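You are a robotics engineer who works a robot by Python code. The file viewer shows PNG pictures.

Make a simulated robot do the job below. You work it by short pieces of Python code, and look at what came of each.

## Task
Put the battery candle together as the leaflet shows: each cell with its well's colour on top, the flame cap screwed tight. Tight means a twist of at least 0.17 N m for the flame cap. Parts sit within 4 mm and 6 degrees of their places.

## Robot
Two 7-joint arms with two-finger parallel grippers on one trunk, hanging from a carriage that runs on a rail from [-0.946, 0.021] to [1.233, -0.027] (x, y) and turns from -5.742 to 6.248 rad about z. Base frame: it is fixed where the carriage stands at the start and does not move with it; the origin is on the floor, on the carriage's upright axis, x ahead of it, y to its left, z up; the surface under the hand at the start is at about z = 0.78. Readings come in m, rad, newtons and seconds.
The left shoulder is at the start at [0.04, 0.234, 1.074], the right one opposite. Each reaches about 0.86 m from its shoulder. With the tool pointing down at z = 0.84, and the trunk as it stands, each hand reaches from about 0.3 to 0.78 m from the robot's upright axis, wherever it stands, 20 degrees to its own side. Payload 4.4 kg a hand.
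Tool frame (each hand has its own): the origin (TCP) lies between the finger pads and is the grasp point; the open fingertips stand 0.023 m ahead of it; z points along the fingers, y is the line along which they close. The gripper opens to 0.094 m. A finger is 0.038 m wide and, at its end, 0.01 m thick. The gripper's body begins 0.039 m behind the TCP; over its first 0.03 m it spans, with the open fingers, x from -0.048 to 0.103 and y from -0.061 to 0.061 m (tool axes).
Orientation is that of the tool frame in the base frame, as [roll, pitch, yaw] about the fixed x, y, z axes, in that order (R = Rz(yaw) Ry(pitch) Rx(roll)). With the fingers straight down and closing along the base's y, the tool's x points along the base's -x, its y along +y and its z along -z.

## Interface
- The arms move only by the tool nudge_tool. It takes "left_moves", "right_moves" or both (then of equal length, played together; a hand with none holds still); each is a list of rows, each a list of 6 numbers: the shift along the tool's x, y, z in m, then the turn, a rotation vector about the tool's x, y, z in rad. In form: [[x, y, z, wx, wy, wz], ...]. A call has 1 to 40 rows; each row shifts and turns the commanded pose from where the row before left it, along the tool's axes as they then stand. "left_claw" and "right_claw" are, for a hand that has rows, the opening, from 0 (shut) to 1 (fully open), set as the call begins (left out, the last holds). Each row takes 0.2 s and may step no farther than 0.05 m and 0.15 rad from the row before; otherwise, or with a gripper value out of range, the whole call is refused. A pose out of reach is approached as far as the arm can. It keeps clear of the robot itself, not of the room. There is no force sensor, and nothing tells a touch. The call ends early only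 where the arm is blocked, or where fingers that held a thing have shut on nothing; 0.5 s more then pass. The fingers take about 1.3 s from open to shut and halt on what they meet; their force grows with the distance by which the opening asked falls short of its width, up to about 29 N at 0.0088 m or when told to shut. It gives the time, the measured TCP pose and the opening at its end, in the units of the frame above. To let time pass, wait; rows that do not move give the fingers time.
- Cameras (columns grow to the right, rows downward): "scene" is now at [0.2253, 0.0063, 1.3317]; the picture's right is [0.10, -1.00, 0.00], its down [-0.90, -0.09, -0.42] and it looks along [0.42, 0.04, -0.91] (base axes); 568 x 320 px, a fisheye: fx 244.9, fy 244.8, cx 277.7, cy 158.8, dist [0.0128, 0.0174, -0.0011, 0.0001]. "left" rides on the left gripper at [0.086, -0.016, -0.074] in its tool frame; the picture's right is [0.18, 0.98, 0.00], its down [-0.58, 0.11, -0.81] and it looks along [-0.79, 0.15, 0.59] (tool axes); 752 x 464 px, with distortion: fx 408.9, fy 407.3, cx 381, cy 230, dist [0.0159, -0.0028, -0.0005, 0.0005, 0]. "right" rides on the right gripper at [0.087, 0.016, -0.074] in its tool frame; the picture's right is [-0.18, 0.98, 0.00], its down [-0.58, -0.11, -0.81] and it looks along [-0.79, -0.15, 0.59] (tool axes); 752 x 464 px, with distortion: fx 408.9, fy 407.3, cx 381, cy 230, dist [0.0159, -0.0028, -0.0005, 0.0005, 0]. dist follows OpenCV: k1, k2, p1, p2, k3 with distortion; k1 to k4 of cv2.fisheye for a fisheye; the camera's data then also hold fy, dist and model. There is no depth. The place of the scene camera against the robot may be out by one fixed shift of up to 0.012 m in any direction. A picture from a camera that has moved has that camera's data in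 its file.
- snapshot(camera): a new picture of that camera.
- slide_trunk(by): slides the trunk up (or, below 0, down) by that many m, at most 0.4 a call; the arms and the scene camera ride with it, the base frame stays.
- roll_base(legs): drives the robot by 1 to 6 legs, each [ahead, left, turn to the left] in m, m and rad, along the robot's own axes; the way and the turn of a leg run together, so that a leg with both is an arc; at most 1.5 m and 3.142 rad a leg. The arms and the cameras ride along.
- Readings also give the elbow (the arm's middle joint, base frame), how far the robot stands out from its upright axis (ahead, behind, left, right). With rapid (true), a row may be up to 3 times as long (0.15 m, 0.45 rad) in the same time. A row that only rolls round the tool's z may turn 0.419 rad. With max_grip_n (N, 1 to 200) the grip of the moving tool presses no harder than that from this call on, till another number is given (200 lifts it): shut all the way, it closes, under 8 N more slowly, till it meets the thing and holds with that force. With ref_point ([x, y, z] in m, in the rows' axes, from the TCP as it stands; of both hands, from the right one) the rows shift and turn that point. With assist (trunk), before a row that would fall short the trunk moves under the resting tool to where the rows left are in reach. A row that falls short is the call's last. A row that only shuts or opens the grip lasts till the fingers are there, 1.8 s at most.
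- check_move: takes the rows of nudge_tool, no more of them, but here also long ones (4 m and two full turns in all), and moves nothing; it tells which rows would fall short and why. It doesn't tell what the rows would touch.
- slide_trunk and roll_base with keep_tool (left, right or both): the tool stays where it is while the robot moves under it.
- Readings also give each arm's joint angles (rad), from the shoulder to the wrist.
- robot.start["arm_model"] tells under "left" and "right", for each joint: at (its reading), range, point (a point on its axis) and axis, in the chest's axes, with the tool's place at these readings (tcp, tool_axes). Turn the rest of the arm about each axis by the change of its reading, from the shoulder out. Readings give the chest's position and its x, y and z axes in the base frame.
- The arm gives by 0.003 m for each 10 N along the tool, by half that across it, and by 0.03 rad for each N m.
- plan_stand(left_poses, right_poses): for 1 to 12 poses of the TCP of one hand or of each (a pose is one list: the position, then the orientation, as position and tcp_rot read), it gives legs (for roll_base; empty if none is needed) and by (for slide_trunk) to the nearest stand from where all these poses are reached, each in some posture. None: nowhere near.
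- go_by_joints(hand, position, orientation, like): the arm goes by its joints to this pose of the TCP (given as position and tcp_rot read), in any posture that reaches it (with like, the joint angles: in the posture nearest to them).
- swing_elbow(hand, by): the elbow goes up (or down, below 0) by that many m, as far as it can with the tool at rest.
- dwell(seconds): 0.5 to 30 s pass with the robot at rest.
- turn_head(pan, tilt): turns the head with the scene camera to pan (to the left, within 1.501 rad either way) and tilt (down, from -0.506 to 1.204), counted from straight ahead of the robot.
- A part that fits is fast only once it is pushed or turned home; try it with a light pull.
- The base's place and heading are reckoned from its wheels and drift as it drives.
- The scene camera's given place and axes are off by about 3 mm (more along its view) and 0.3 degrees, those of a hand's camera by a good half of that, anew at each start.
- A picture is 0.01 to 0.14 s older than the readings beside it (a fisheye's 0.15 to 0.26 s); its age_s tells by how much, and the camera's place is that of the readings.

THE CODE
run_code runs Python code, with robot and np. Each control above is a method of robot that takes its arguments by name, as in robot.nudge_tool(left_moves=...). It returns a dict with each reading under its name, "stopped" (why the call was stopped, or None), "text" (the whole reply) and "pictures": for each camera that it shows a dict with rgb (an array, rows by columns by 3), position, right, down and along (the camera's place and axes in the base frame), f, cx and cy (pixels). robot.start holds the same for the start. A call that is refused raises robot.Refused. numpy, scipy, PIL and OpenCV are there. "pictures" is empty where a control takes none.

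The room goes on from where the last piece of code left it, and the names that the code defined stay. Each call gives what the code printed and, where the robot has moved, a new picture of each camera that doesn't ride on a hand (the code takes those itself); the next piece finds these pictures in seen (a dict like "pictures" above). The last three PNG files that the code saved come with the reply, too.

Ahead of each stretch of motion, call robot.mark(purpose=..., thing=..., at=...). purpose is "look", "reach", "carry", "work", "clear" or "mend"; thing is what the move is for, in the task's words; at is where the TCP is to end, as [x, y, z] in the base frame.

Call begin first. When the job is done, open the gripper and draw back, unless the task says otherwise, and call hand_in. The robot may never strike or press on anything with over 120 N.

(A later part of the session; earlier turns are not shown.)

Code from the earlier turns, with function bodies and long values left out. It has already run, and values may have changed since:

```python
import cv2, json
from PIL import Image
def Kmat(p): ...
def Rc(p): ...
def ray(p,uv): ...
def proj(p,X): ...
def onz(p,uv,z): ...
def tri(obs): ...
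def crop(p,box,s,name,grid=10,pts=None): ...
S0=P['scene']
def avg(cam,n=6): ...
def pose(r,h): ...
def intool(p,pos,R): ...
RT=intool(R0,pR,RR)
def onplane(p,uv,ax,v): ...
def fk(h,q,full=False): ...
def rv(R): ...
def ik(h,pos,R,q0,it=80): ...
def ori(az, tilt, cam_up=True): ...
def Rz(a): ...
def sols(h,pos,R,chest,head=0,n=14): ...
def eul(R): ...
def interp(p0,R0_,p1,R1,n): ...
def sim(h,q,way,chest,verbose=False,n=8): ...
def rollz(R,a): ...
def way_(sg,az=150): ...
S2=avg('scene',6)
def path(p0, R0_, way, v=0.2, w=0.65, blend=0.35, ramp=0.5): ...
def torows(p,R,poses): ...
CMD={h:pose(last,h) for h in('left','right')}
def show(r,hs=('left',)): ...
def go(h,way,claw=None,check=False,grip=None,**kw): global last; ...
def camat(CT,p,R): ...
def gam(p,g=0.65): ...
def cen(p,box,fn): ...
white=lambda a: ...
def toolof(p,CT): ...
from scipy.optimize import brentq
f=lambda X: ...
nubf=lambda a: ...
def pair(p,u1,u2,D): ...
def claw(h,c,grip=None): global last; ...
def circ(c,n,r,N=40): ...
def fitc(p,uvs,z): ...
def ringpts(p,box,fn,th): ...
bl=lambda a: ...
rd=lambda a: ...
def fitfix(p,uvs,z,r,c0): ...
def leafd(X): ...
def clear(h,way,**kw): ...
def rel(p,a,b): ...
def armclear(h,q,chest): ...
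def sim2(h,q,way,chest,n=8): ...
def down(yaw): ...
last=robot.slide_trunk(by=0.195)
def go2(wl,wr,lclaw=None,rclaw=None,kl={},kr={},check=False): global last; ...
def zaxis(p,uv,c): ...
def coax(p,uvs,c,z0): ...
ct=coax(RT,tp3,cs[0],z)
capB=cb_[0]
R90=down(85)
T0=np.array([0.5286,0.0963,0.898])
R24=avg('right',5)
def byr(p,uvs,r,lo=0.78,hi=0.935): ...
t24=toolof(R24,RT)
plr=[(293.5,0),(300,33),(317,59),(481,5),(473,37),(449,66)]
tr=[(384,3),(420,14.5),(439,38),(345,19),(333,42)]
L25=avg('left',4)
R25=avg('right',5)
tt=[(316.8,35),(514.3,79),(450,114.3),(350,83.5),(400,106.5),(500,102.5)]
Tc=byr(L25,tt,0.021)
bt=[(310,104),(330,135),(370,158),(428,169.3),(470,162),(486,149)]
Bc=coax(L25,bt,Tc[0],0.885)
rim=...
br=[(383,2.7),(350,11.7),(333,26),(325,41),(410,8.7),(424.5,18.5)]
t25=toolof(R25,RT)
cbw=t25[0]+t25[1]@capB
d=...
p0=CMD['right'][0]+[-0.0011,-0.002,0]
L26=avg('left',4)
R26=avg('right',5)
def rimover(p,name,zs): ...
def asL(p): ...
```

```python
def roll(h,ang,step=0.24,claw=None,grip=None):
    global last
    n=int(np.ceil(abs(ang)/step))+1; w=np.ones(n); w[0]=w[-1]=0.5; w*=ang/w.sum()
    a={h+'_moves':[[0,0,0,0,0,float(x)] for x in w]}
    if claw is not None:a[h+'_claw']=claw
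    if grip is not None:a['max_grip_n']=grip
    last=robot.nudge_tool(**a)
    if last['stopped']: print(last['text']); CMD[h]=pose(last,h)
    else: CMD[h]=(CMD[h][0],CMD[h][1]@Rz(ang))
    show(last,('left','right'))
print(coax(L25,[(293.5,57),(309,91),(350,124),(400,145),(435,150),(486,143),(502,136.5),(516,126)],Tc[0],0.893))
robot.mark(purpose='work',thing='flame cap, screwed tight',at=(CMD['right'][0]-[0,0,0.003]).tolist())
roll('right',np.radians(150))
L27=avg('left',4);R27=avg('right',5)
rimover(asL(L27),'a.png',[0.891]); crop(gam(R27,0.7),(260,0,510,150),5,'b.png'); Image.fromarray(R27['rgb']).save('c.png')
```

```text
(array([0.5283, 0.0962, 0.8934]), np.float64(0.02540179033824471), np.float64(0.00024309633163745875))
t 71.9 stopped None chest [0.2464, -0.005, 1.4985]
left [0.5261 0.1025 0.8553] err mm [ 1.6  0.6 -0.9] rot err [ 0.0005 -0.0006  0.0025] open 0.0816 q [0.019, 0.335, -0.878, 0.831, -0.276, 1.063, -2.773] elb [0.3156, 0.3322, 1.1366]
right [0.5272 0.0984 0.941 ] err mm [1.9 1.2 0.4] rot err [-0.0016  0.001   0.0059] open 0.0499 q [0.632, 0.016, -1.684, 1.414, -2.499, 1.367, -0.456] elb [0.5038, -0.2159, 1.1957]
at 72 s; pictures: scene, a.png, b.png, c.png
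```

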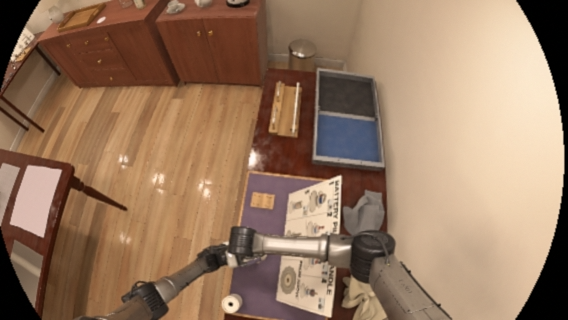

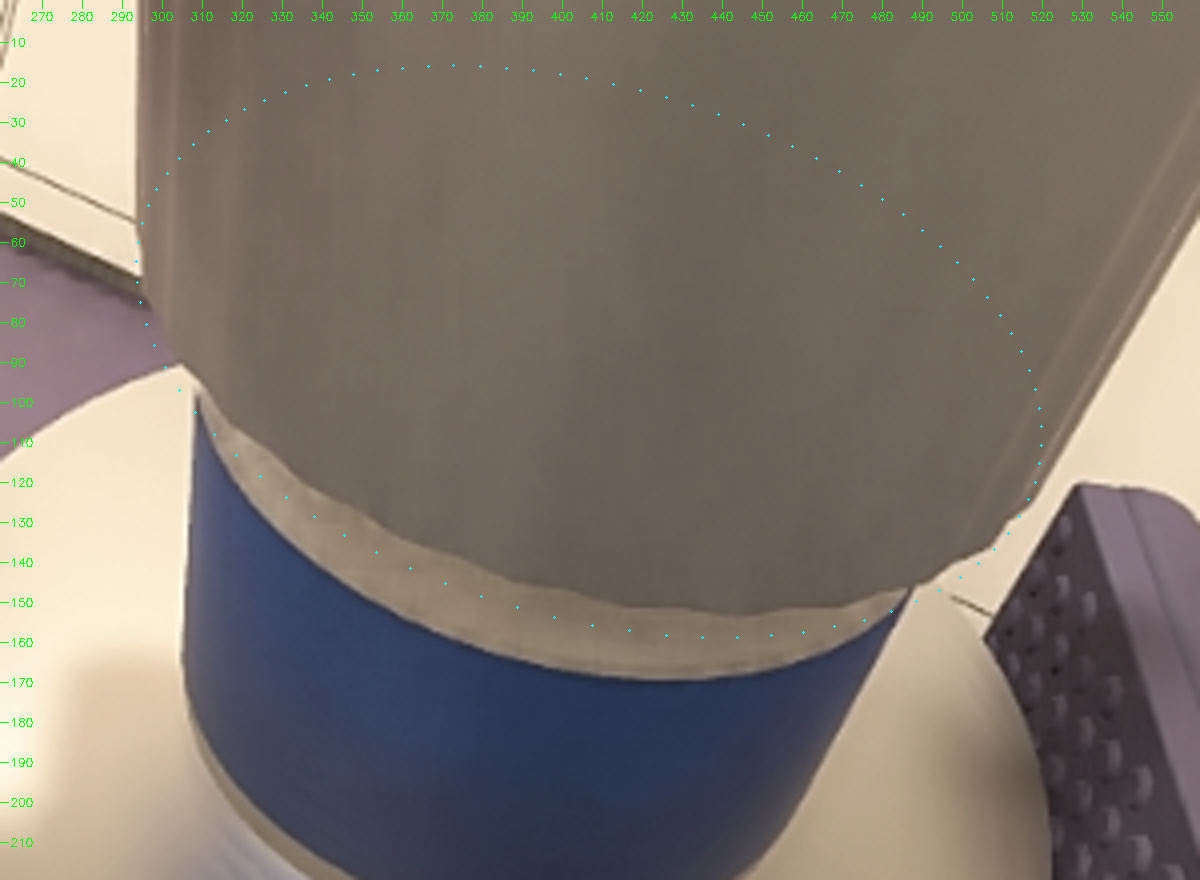

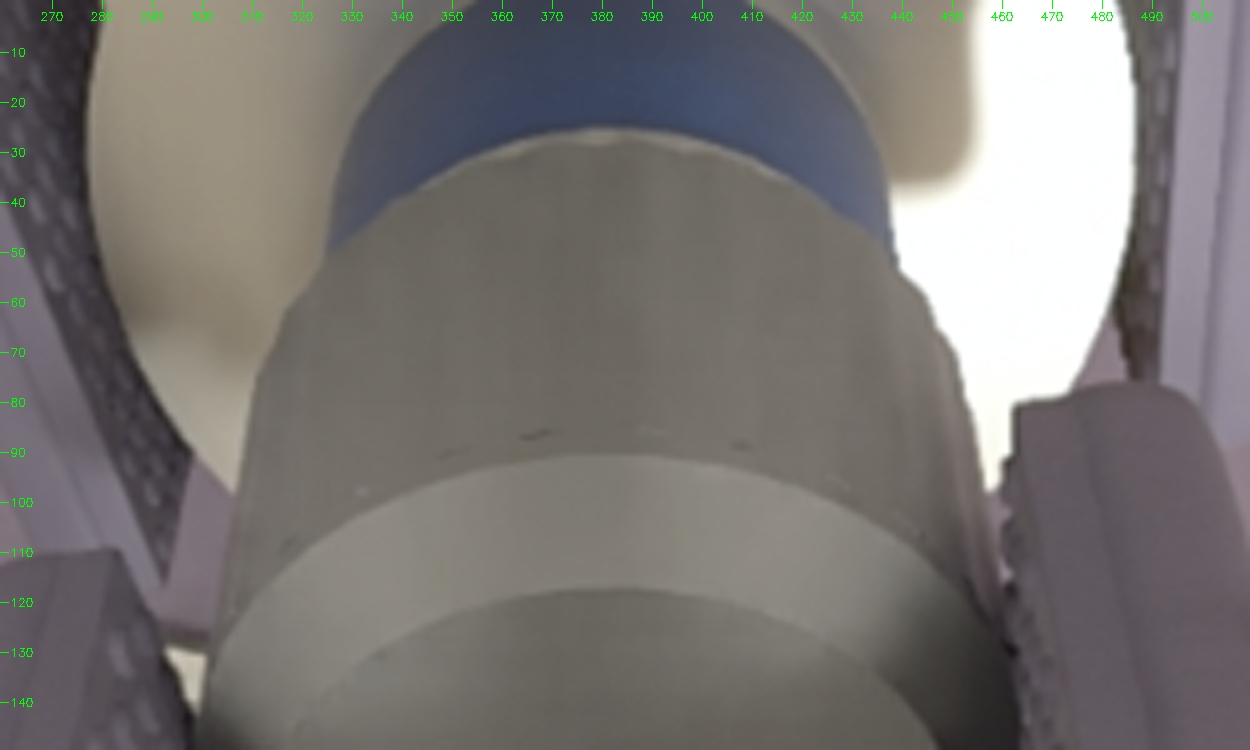

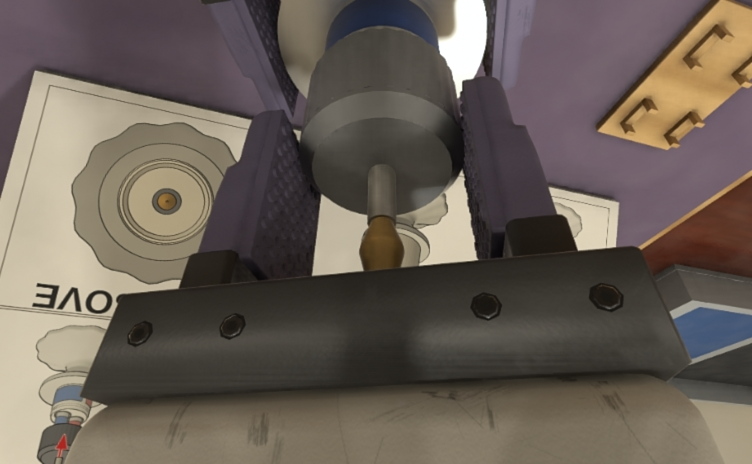

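```python
print('leaf',armclear('right',np.array(last['right_joint angles']),np.array(last['chest position'])))
roll('right',np.radians(190))
print('leaf',armclear('right',np.array(last['right_joint angles']),np.array(last['chest position'])))
L28=avg('left',4);R28=avg('right',5)
rimover(asL(L28),'a.png',[0.891]); crop(gam(R28,0.7),(260,0,510,150),5,'b.png'); print([l for l in last['text'].split('\n') if 'allow' in l])
```

```text
leaf 0.09805651442983974
t 75.3 stopped None chest [0.2465, -0.0051, 1.4988]
left [0.526  0.1025 0.8553] err mm [ 1.5  0.6 -0.9] rot err [ 0.0014 -0.0024  0.0025] open 0.0816 q [0.019, 0.333, -0.878, 0.827, -0.276, 1.065, -2.773] elb [0.3156, 0.3322, 1.1366]
right [0.5275 0.0975 0.9384] err mm [ 2.2  0.3 -2.2] rot err [-0.0008 -0.005  -0.004 ] open 0.0499 q [0.431, 0.014, -1.421, 1.412, -2.716, 1.477, 2.677] elb [0.4471, -0.2162, 1.1618]
leaf 0.07241123956299202
["right joints allow a turn about the tool's z of: [0.349, -6.283]"]
at 75 s; pictures: scene, a.png, b.png
```

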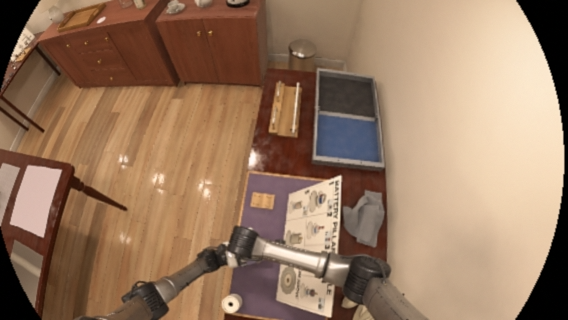

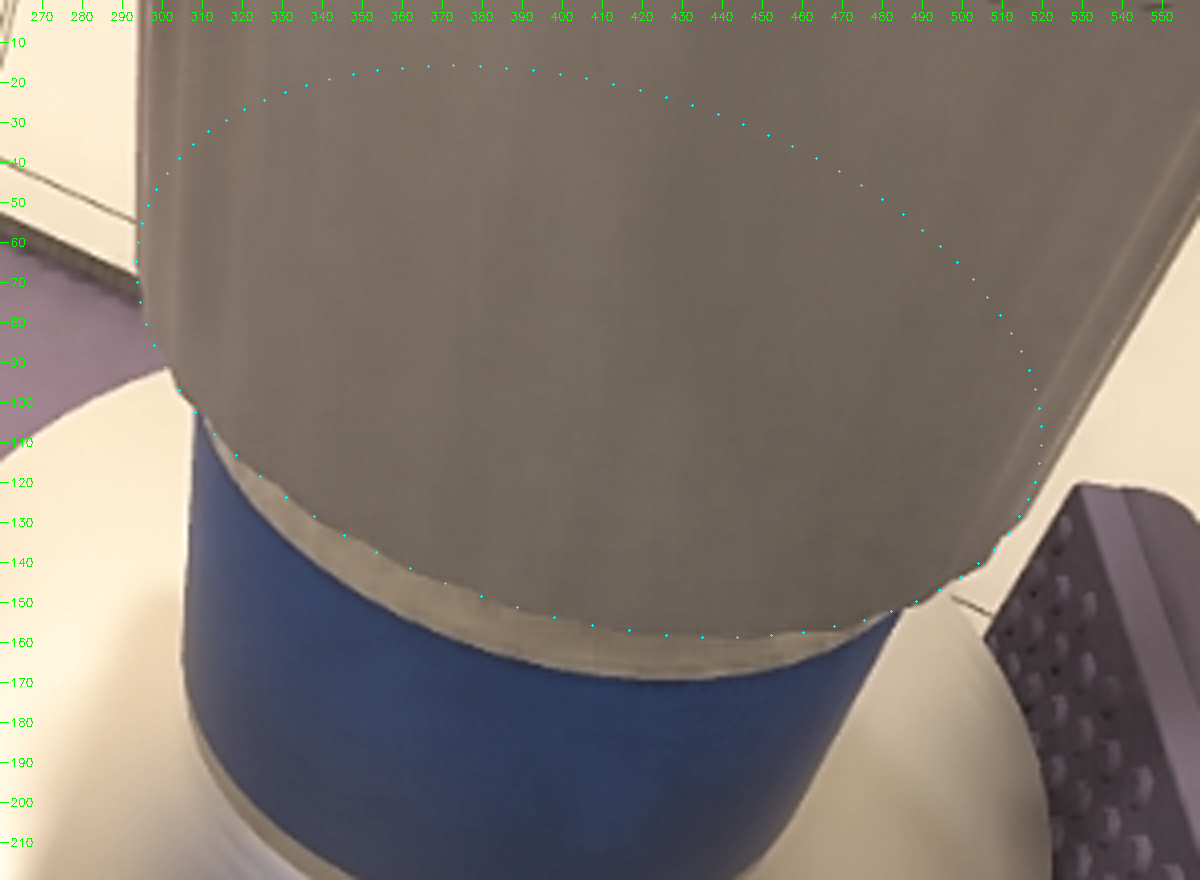

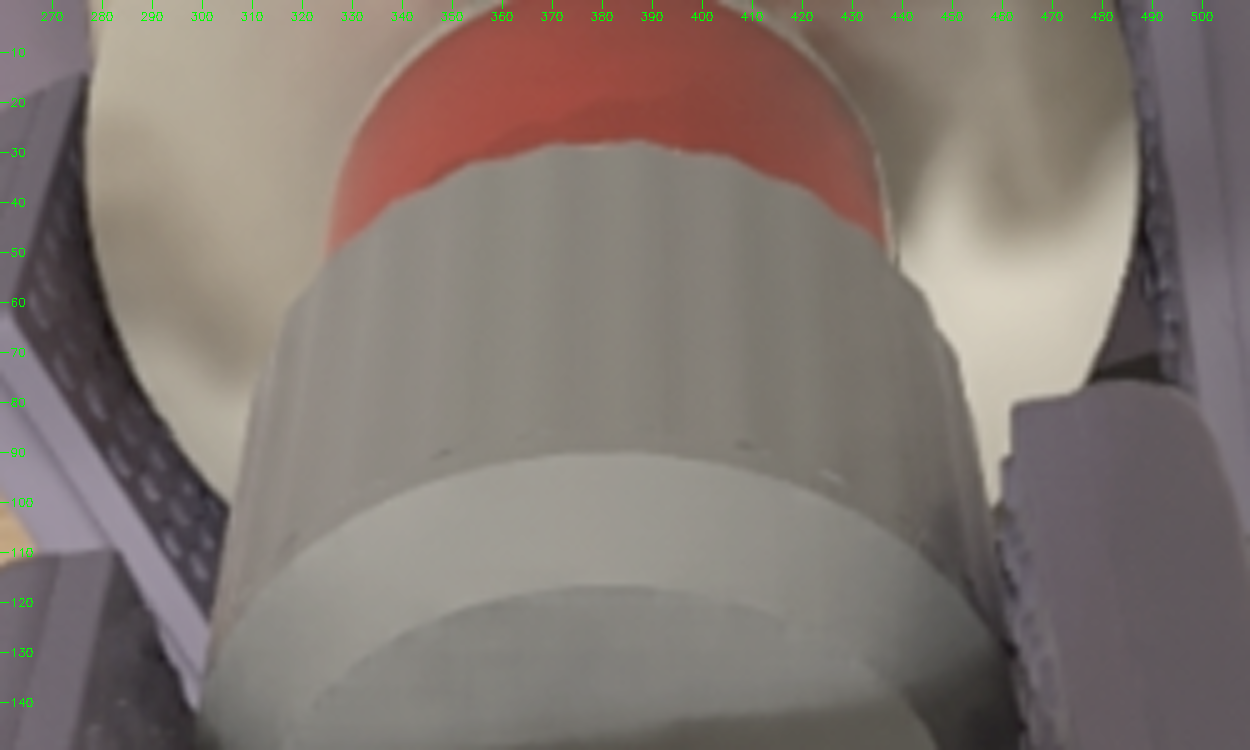

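```python
print(tri([(S0,(376,4.5)),(S2,(359.5,145))])[0], onz(S0,(412,180),1.064))
claw('right',0.70)
roll('right',-np.radians(290),step=0.36)
print('leaf',armclear('right',np.array(last['right_joint angles']),np.array(last['chest position'])))
L29=avg('left',4);R29=avg('right',5)
rimover(asL(L29),'a.png',[0.891]); crop(gam(R29,0.7),(240,0,520,290),4,'b.png',pts=proj(RT,circ(ct[0],(0,0,1),ct[1],60)))
```

```text
[ 0.7568 -0.1678  1.064 ] [ 0.3357 -0.1558  1.064 ]
t 76.0 stopped None chest [0.2463, -0.0051, 1.4988]
right [0.5266 0.0981 0.9396] err mm [ 1.3  0.9 -1. ] rot err [-0.0015 -0.0021  0.002 ] open 0.066 q [0.431, 0.016, -1.422, 1.414, -2.716, 1.477, 2.674] elb [0.4463, -0.2163, 1.1606]
t 79.6 stopped None chest [0.2464, -0.0051, 1.4984]
left [0.5261 0.1025 0.8553] err mm [ 1.6  0.6 -0.9] rot err [ 0.0007 -0.0004  0.0015] open 0.0816 q [0.019, 0.335, -0.878, 0.831, -0.276, 1.061, -2.772] elb [0.3122, 0.3298, 1.1374]
right [0.5271 0.0978 0.9387] err mm [ 1.8  0.6 -1.9] rot err [-0.0002 -0.0026  0.0007] open 0.066 q [0.995, -0.124, -2.192, 1.414, -2.147, 1.033, -1.868] elb [0.5863, -0.1688, 1.2823]
leaf 0.16291378095941786
at 80 s; pictures: scene, a.png, b.png
```

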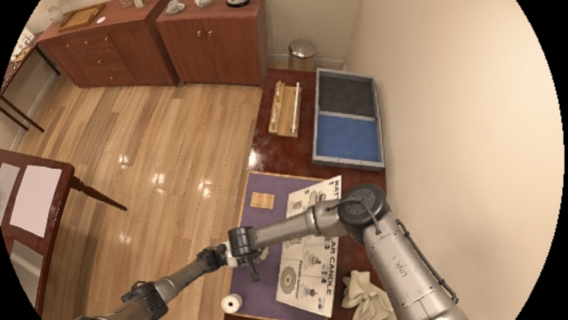

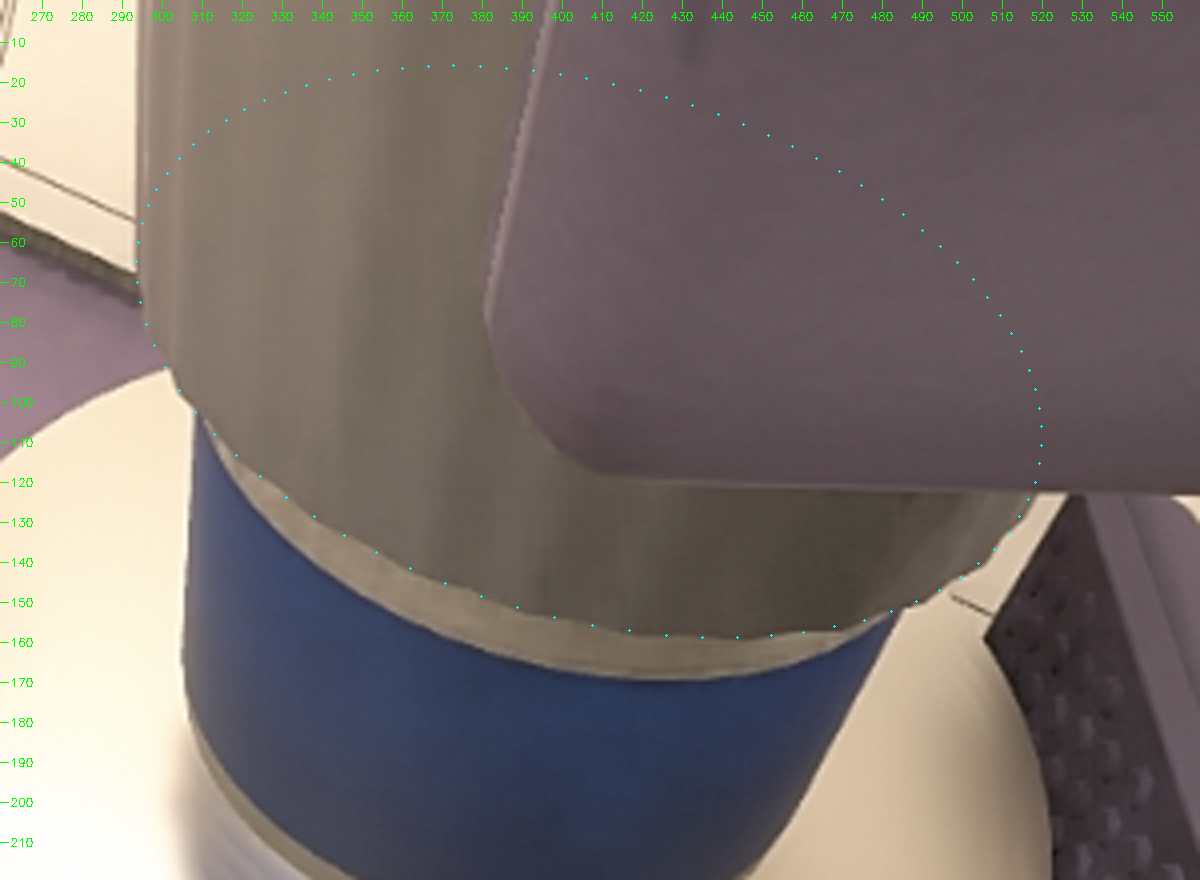

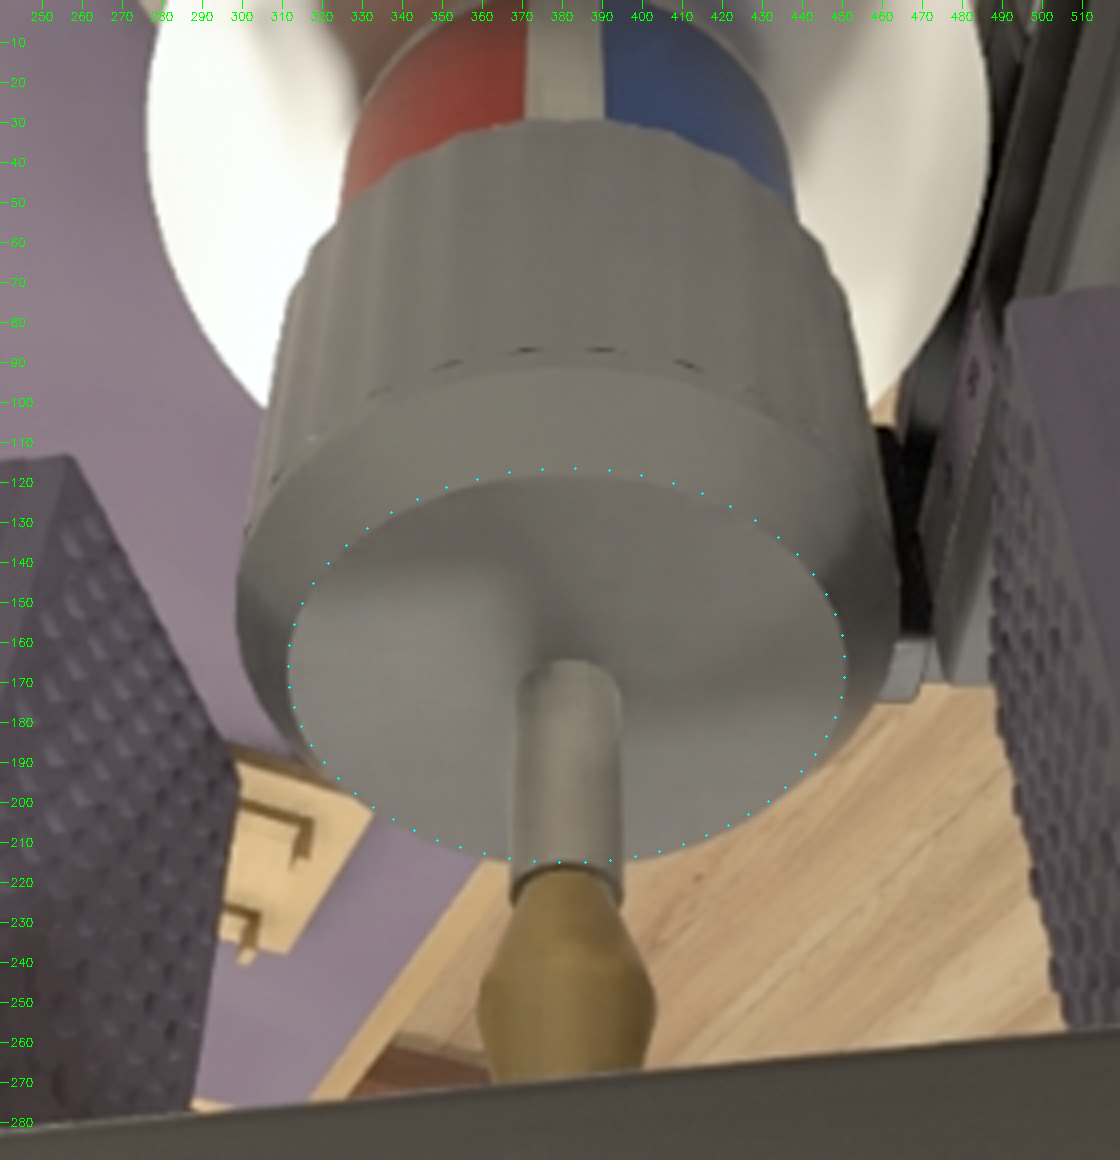

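```python
claw('right',0,14)
R30=avg('right',4); L30=avg('left',3); seq=[R30]; seqL=[L30]
for k in range(4):
    a=np.radians(67)
    go('right',[(CMD['right'][0]-[0,0,0.0005],CMD['right'][1]@Rz(a))],w=0.7,ramp=0.3)
    seq.append(avg('right',4)); seqL.append(avg('left',3))
    lag=rv(pose(last,'right')[1]@CMD['right'][1].T)[2]; lagc=rv(toolof(seq[-1],RT)[1]@CMD['right'][1].T)[2]
    print('lag',lag,lagc,'left',rv(pose(last,'left')[1]@CMD['left'][1].T)[2])
    if lag>0.008 or last['stopped']: break
Image.fromarray(np.vstack([crop(gam(p,0.7),(280,15,490,115),5,'t.png') for p in seq[-3:]])).save('b.png')
rimover(asL(seqL[-1]),'a.png',[0.891])
```

```text
t 81.0 stopped None chest [0.2464, -0.0051, 1.4984]
right [0.527  0.0978 0.9387] err mm [ 1.7  0.6 -1.9] rot err [-0.0002 -0.0026  0.0007] open 0.0504 q [0.995, -0.124, -2.192, 1.414, -2.147, 1.033, -1.866] elb [0.5863, -0.1688, 1.2823]
t 83.4 stopped None chest [0.2464, -0.0049, 1.4984]
right [0.5268 0.0983 0.9386] err mm [ 1.5  1.1 -1.5] rot err [-0.0016 -0.0014 -0.0021] open 0.0504 q [0.831, -0.037, -1.96, 1.41, -2.306, 1.203, -0.838] elb [0.552, -0.1984, 1.2354]
lag -0.002087884848338405 -0.0009911619852578982 left 0.001509959826257533
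t 85.6 stopped None chest [0.2465, -0.0049, 1.4986]
right [0.5269 0.0973 0.9373] err mm [ 1.6  0.1 -2.3] rot err [0.0042 0.001  0.0033] open 0.0504 q [0.627, 0.019, -1.681, 1.408, -2.506, 1.354, 0.136] elb [0.5049, -0.2133, 1.1948]
lag 0.0032864861200106914 0.002521421808775095 left 0.0005099599042876713
t 87.8 stopped None chest [0.2465, -0.005, 1.498]
right [0.528  0.0985 0.9385] err mm [ 2.7  1.3 -0.6] rot err [ 0.0011 -0.0059  0.0037] open 0.0504 q [0.529, 0.023, -1.553, 1.41, -2.611, 1.419, 1.215] elb [0.4756, -0.2188, 1.1736]
lag 0.0036526716693135682 0.004930900756478456 left 0.0025099592311243458
t 90.0 stopped None chest [0.2466, -0.0052, 1.498]
right [0.5274 0.097  0.9376] err mm [ 2.1 -0.2 -1. ] rot err [-0.0058 -0.0023 -0.003 ] open 0.0504 q [0.532, 0.019, -1.559, 1.403, -2.608, 1.422, 2.393] elb [0.4769, -0.2188, 1.1739]
lag -0.002980264848326651 -0.0008713935224828222 left 0.0025099582705095757
at 90 s; pictures: scene, t.png, b.png, a.png
```

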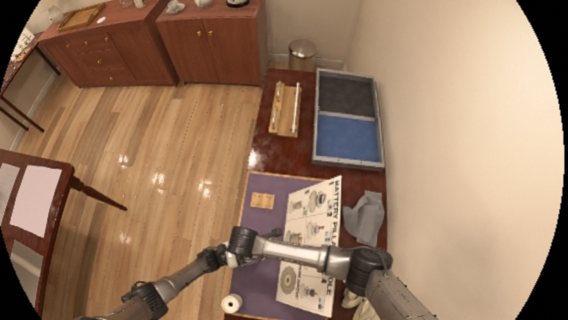

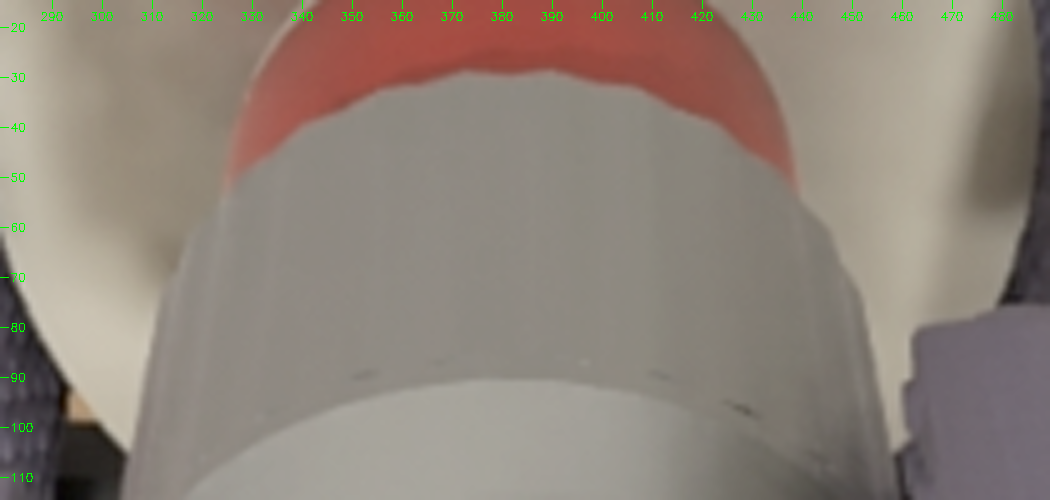

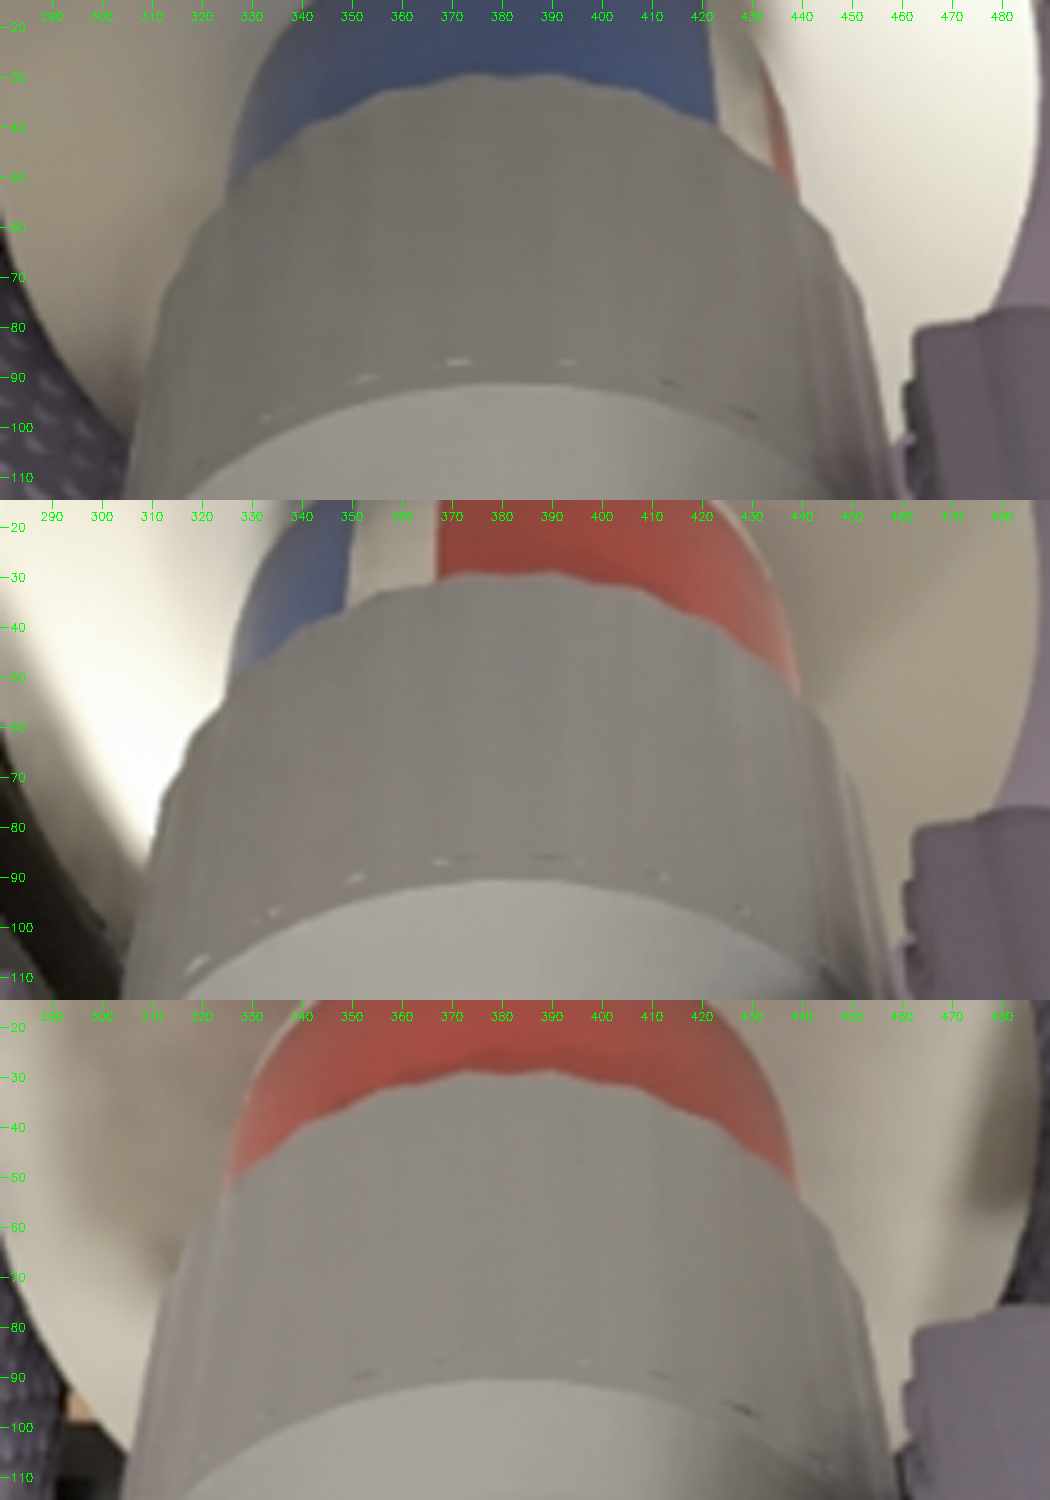

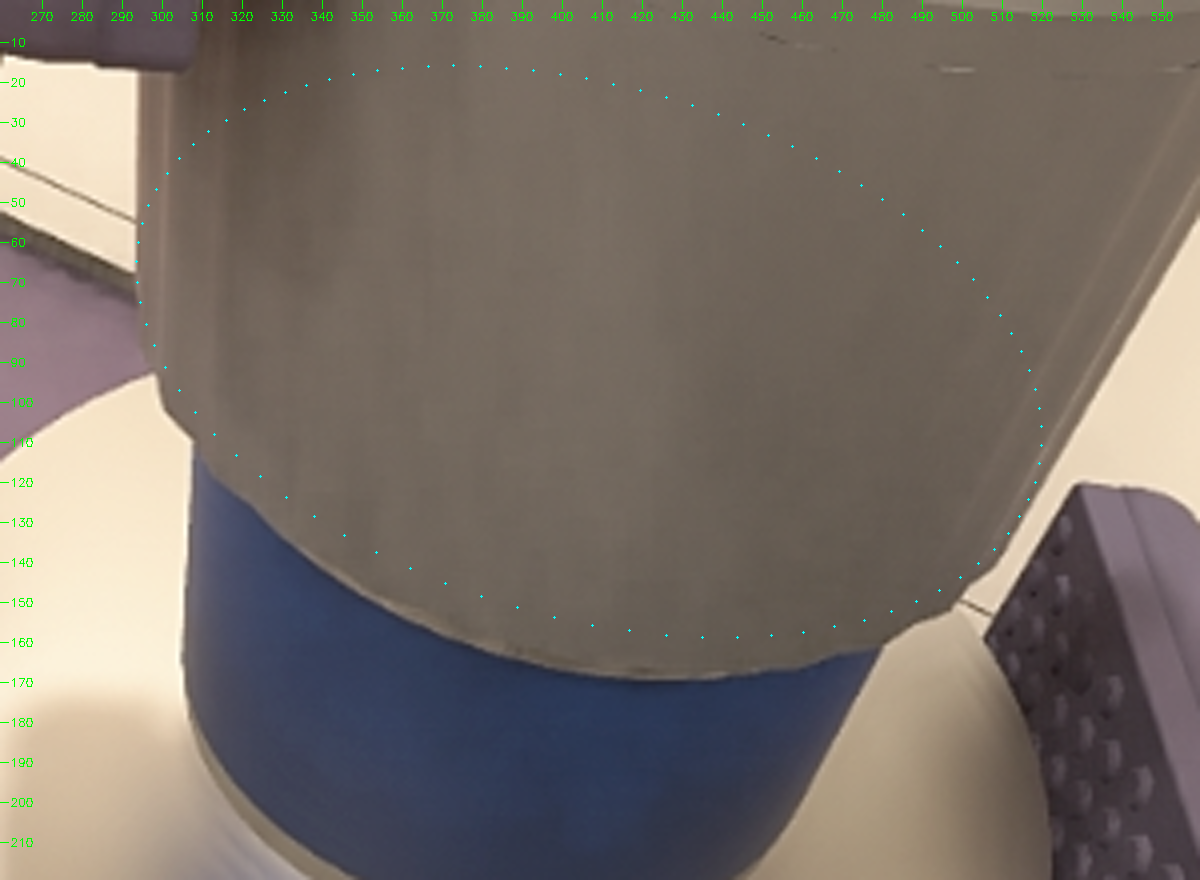

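```python
def shift(p,q,box):
    x0,y0,x1,y1=box; g=lambda p:cv2.cvtColor(p['rgb'],cv2.COLOR_RGB2GRAY).astype(np.float32)[y0:y1,x0:x1]
    hp=lambda a:cv2.GaussianBlur(a,(0,0),1.2)-cv2.GaussianBlur(a,(0,0),5)
    return cv2.findTransformECC(hp(g(p)),hp(g(q)),np.eye(2,3,dtype=np.float32),cv2.MOTION_TRANSLATION)[1][:,2].round(2)
Image.fromarray(seqL[-1]['rgb']).save('c.png')
claw('right',0.70)
Lfree=avg('left',4)
roll('right',-np.radians(255),step=0.36)
claw('right',0,14)
seq=[avg('right',4)]; seqL=[avg('left',3)]
go('right',[(CMD['right'][0]-[0,0,0.001],CMD['right'][1]@Rz(np.radians(112)))],w=0.7,ramp=0.3)
seq.append(avg('right',4)); seqL.append(avg('left',3)); show(last)
Image.fromarray(np.vstack([crop(gam(p,0.7),(280,15,490,115),5,'b.png') for p in seq[-3:]])).save('b.png')
rimover(asL(seqL[-1]),'a.png',[0.891])
```

```text
t 91.0 stopped None chest [0.2465, -0.0052, 1.498]
right [0.5271 0.097  0.9376] err mm [ 1.8 -0.2 -1. ] rot err [-0.0024  0.0015 -0.003 ] open 0.0661 q [0.531, 0.021, -1.555, 1.405, -2.602, 1.419, 2.389] elb [0.4765, -0.2146, 1.1769]
t 94.2 stopped None chest [0.2464, -0.0051, 1.4982]
left [0.5261 0.1024 0.8553] err mm [ 1.6  0.5 -0.9] rot err [ 0.0015 -0.0009  0.0035] open 0.0816 q [0.019, 0.337, -0.878, 0.834, -0.276, 1.059, -2.772] elb [0.3138, 0.3303, 1.1352]
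right [0.5263 0.0969 0.9369] err mm [ 1.  -0.3 -1.7] rot err [0.0011 0.0015 0.0026] open 0.0661 q [0.977, -0.113, -2.173, 1.408, -2.161, 1.045, -1.656] elb [0.5851, -0.1706, 1.2789]
t 95.8 stopped None chest [0.2464, -0.0051, 1.4982]
right [0.5263 0.0974 0.9369] err mm [ 1.   0.2 -1.7] rot err [ 0.0022 -0.0012  0.0076] open 0.0502 q [0.977, -0.113, -2.175, 1.41, -2.164, 1.044, -1.66] elb [0.5811, -0.1702, 1.2789]
t 99.3 stopped None chest [0.2467, -0.0053, 1.4983]
right [0.5288 0.0988 0.9371] err mm [ 3.5  1.6 -0.5] rot err [ 0.002  -0.0036  0.0132] open 0.0497 q [0.674, 0.009, -1.751, 1.403, -2.461, 1.321, 0.019] elb [0.5142, -0.213, 1.2012]
t 99.3 stopped None chest [0.2467, -0.0053, 1.4983]
left [0.526  0.1024 0.8553] err mm [ 1.5  0.5 -0.9] rot err [ 0.0006 -0.0006  0.0035] open 0.0816 q [0.017, 0.337, -0.878, 0.836, -0.276, 1.059, -2.772] elb [0.3119, 0.3308, 1.1363]
at 99 s; pictures: scene, c.png, b.png, a.png
```

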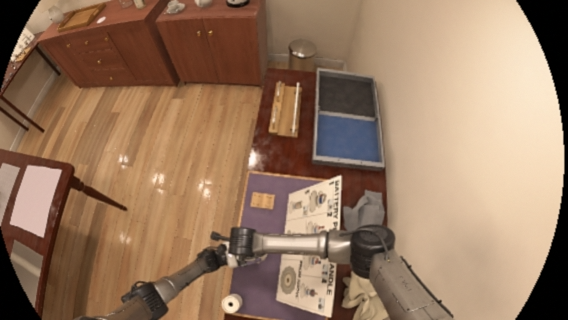

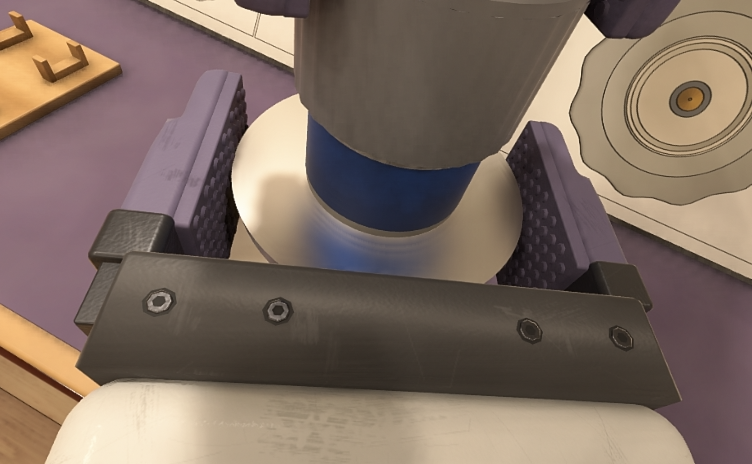

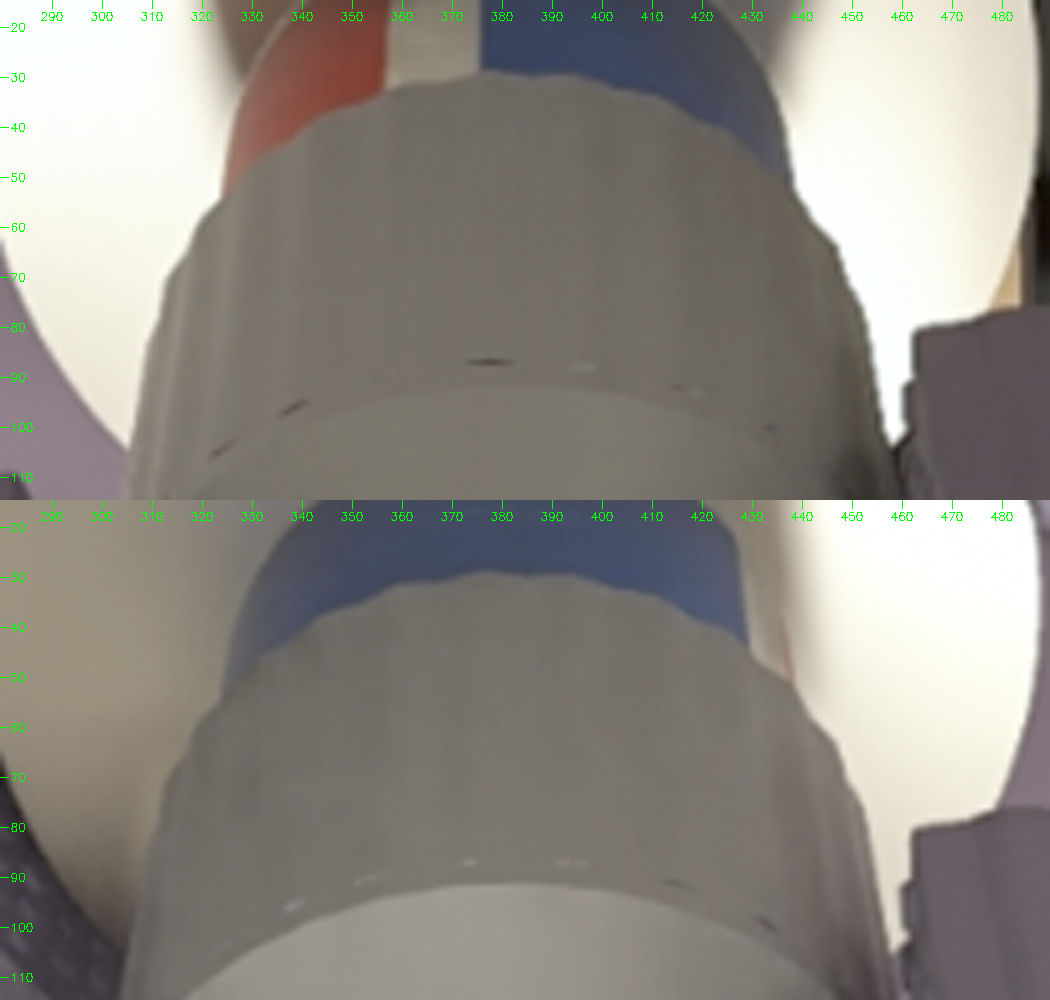

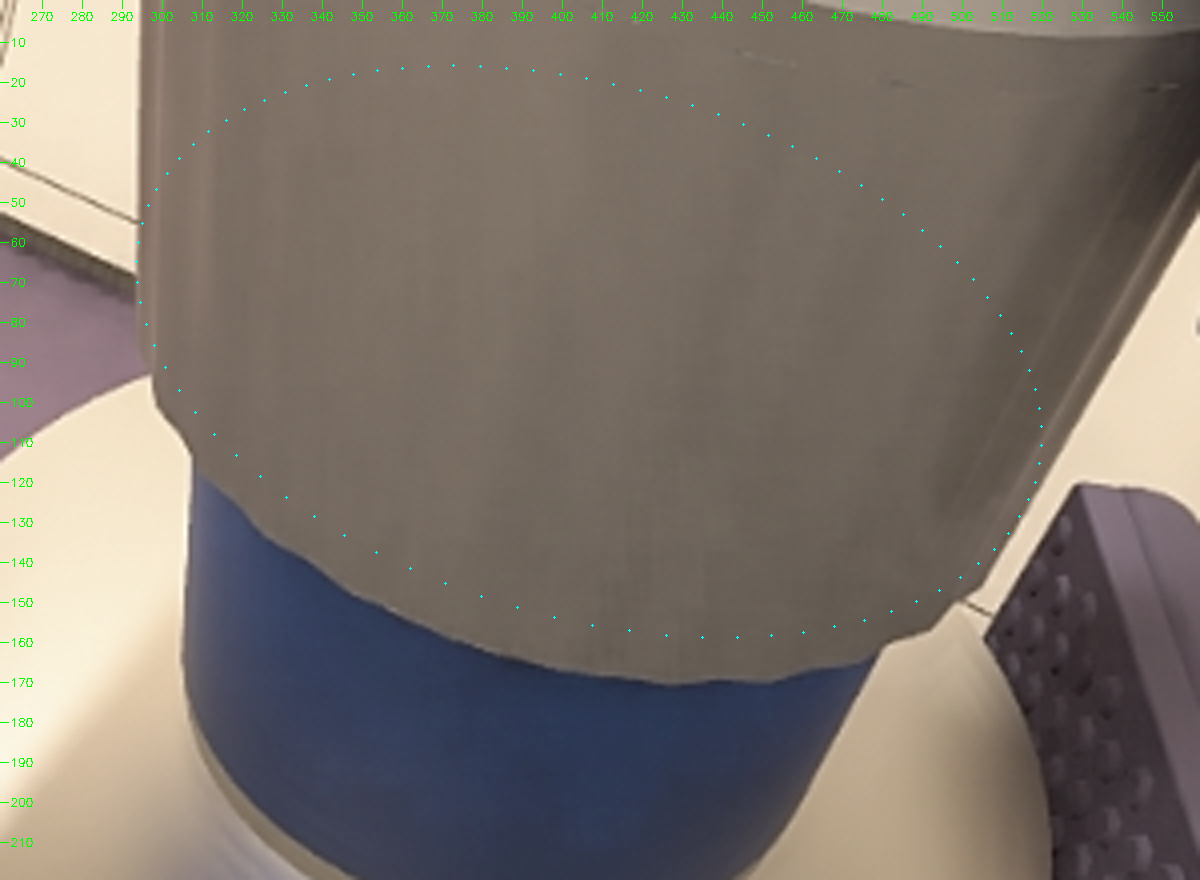

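```python
def gauge(p): return shift(Lfree,p,(620,70,750,200)),shift(Lfree,p,(5,35,130,140))
print([gauge(p) for p in seqL])
go('right',[(CMD['right'][0],CMD['right'][1]@Rz(np.radians(20)))],w=0.4,ramp=0.3)
seq.append(avg('right',4)); seqL.append(avg('left',3)); show(last); print(gauge(seqL[-1]))
Image.fromarray(np.vstack([crop(gam(p,0.7),(280,15,490,115),5,'b.png') for p in seq[-2:]])).save('b.png')
Image.fromarray(np.vstack([crop(gam(p,0.7),(280,0,550,185),4,'a.png') for p in seqL[-2:]])).save('a.png')
```

```text
[(array([0.05, 0.01], dtype=float32), array([-0.  , -0.06], dtype=float32)), (array([0.03, 0.06], dtype=float32), array([0.11, 0.12], dtype=float32))]
t 100.7 stopped None chest [0.2467, -0.0055, 1.4983]
right [0.5289 0.0984 0.9369] err mm [ 3.6  1.2 -0.7] rot err [-0.0003 -0.0037  0.0193] open 0.0497 q [0.613, 0.016, -1.669, 1.403, -2.522, 1.363, 0.305] elb [0.5018, -0.2134, 1.1923]
t 100.7 stopped None chest [0.2467, -0.0055, 1.4983]
left [0.526  0.1024 0.8553] err mm [ 1.5  0.5 -0.9] rot err [ 0.0012 -0.0014  0.0005] open 0.0816 q [0.017, 0.337, -0.878, 0.836, -0.276, 1.059, -2.772] elb [0.3119, 0.3308, 1.1363]
(array([-0.04,  0.02], dtype=float32), array([0.04, 0.17], dtype=float32))
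at 101 s; pictures: scene, b.png, a.png
```

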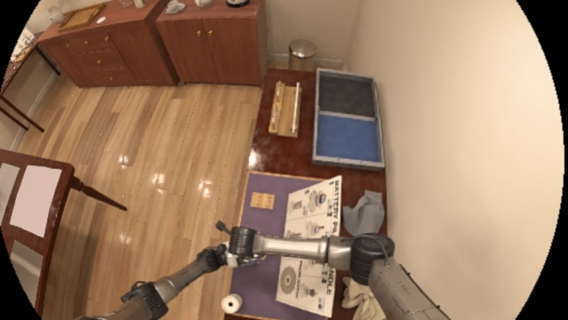

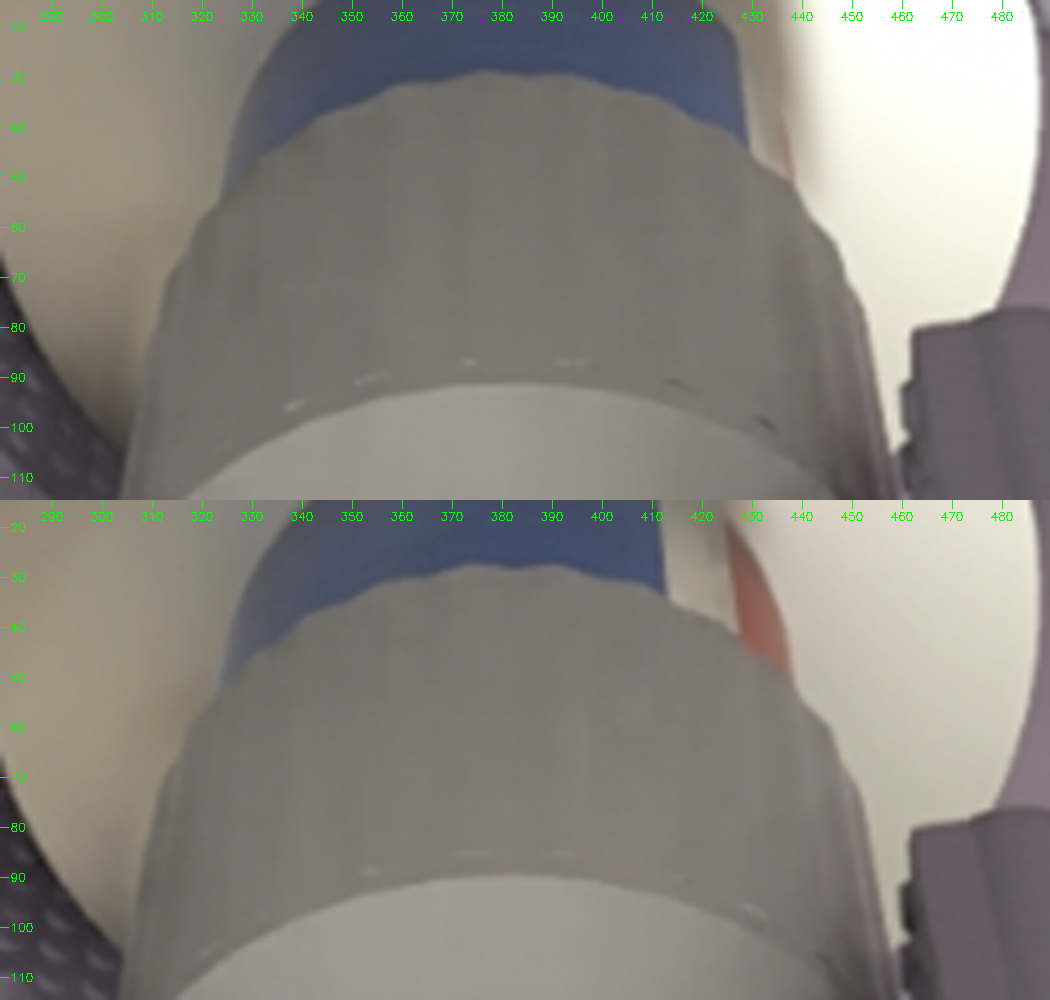

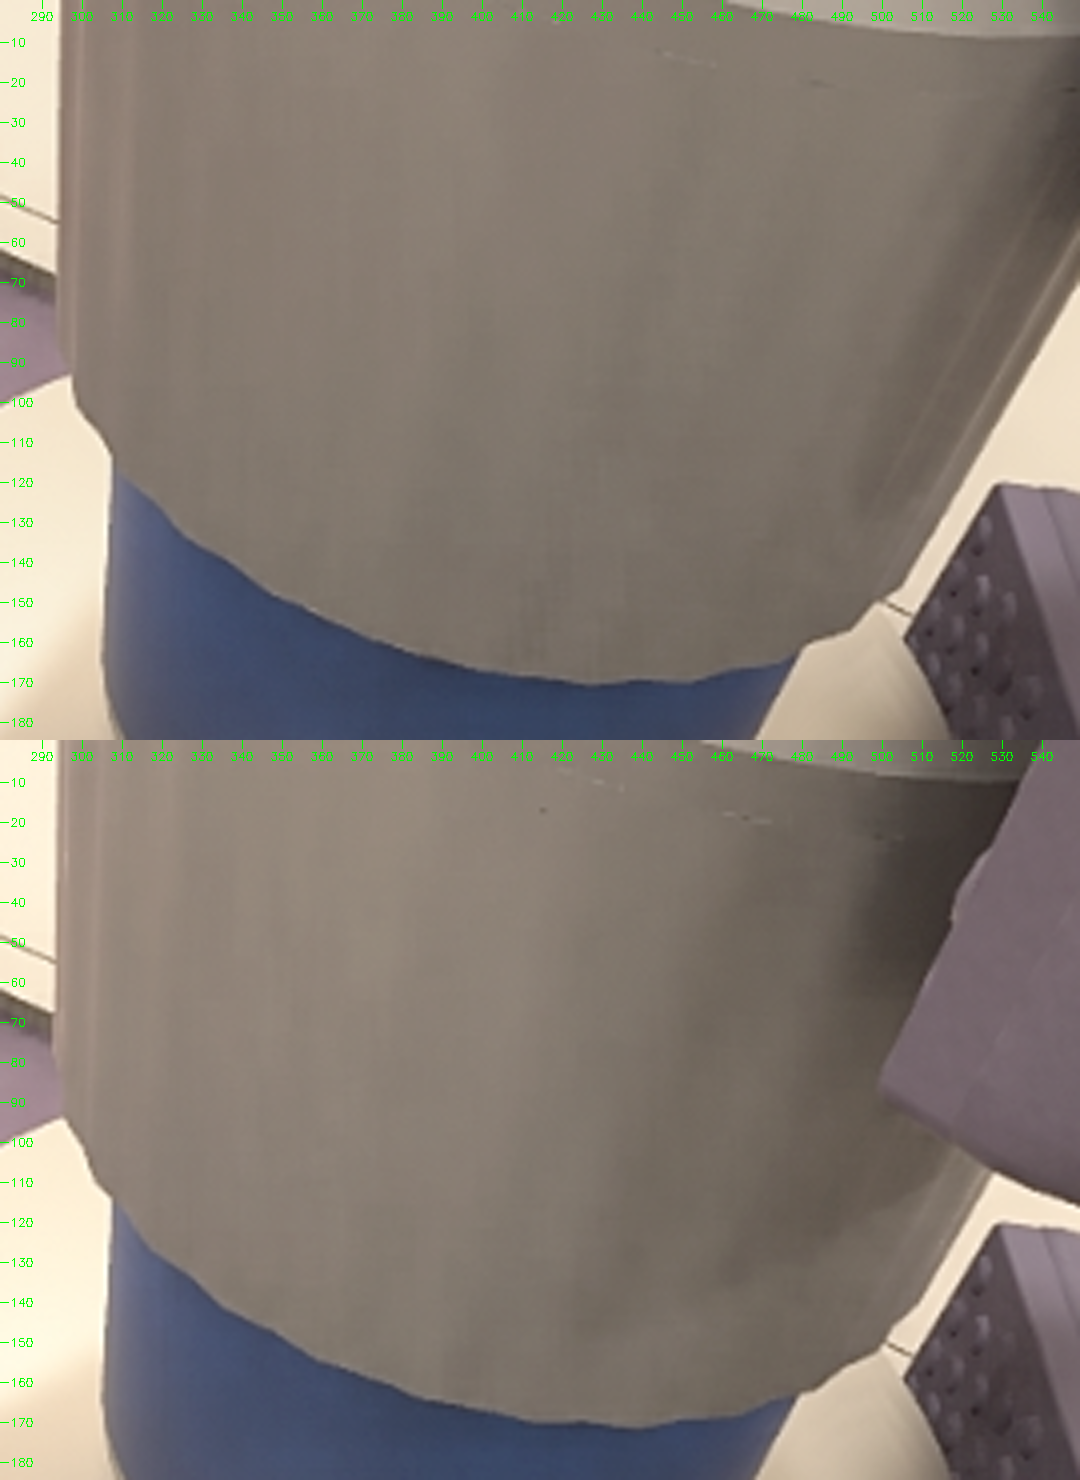

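```python
go('right',[(CMD['right'][0],CMD['right'][1]@Rz(np.radians(7)))],w=0.25,ramp=0.3)
seq.append(avg('right',4)); seqL.append(avg('left',3)); show(last); print(gauge(seqL[-1]))
Image.fromarray(np.vstack([crop(gam(p,0.7),(280,15,490,115),5,'b.png') for p in seq[-2:]])).save('b.png')
Image.fromarray(np.vstack([crop(gam(p,0.7),(290,110,520,185),6,'a.png') for p in seqL[-3:]])).save('a.png')
```

```text
t 101.6 stopped None chest [0.2467, -0.0054, 1.4982]
right [0.5289 0.0984 0.9369] err mm [ 3.6  1.2 -0.7] rot err [-0.0002 -0.005   0.0224] open 0.0497 q [0.593, 0.019, -1.641, 1.403, -2.543, 1.377, 0.401] elb [0.4966, -0.2157, 1.1856]
t 101.6 stopped None chest [0.2467, -0.0054, 1.4982]
left [0.526  0.1024 0.8553] err mm [ 1.5  0.5 -0.9] rot err [ 0.0013 -0.0012  0.0015] open 0.0816 q [0.017, 0.339, -0.878, 0.838, -0.276, 1.059, -2.772] elb [0.3139, 0.3307, 1.1396]
(array([-0.11, -0.07], dtype=float32), array([-0.08,  0.19], dtype=float32))
at 102 s; pictures: scene, b.png, a.png
```

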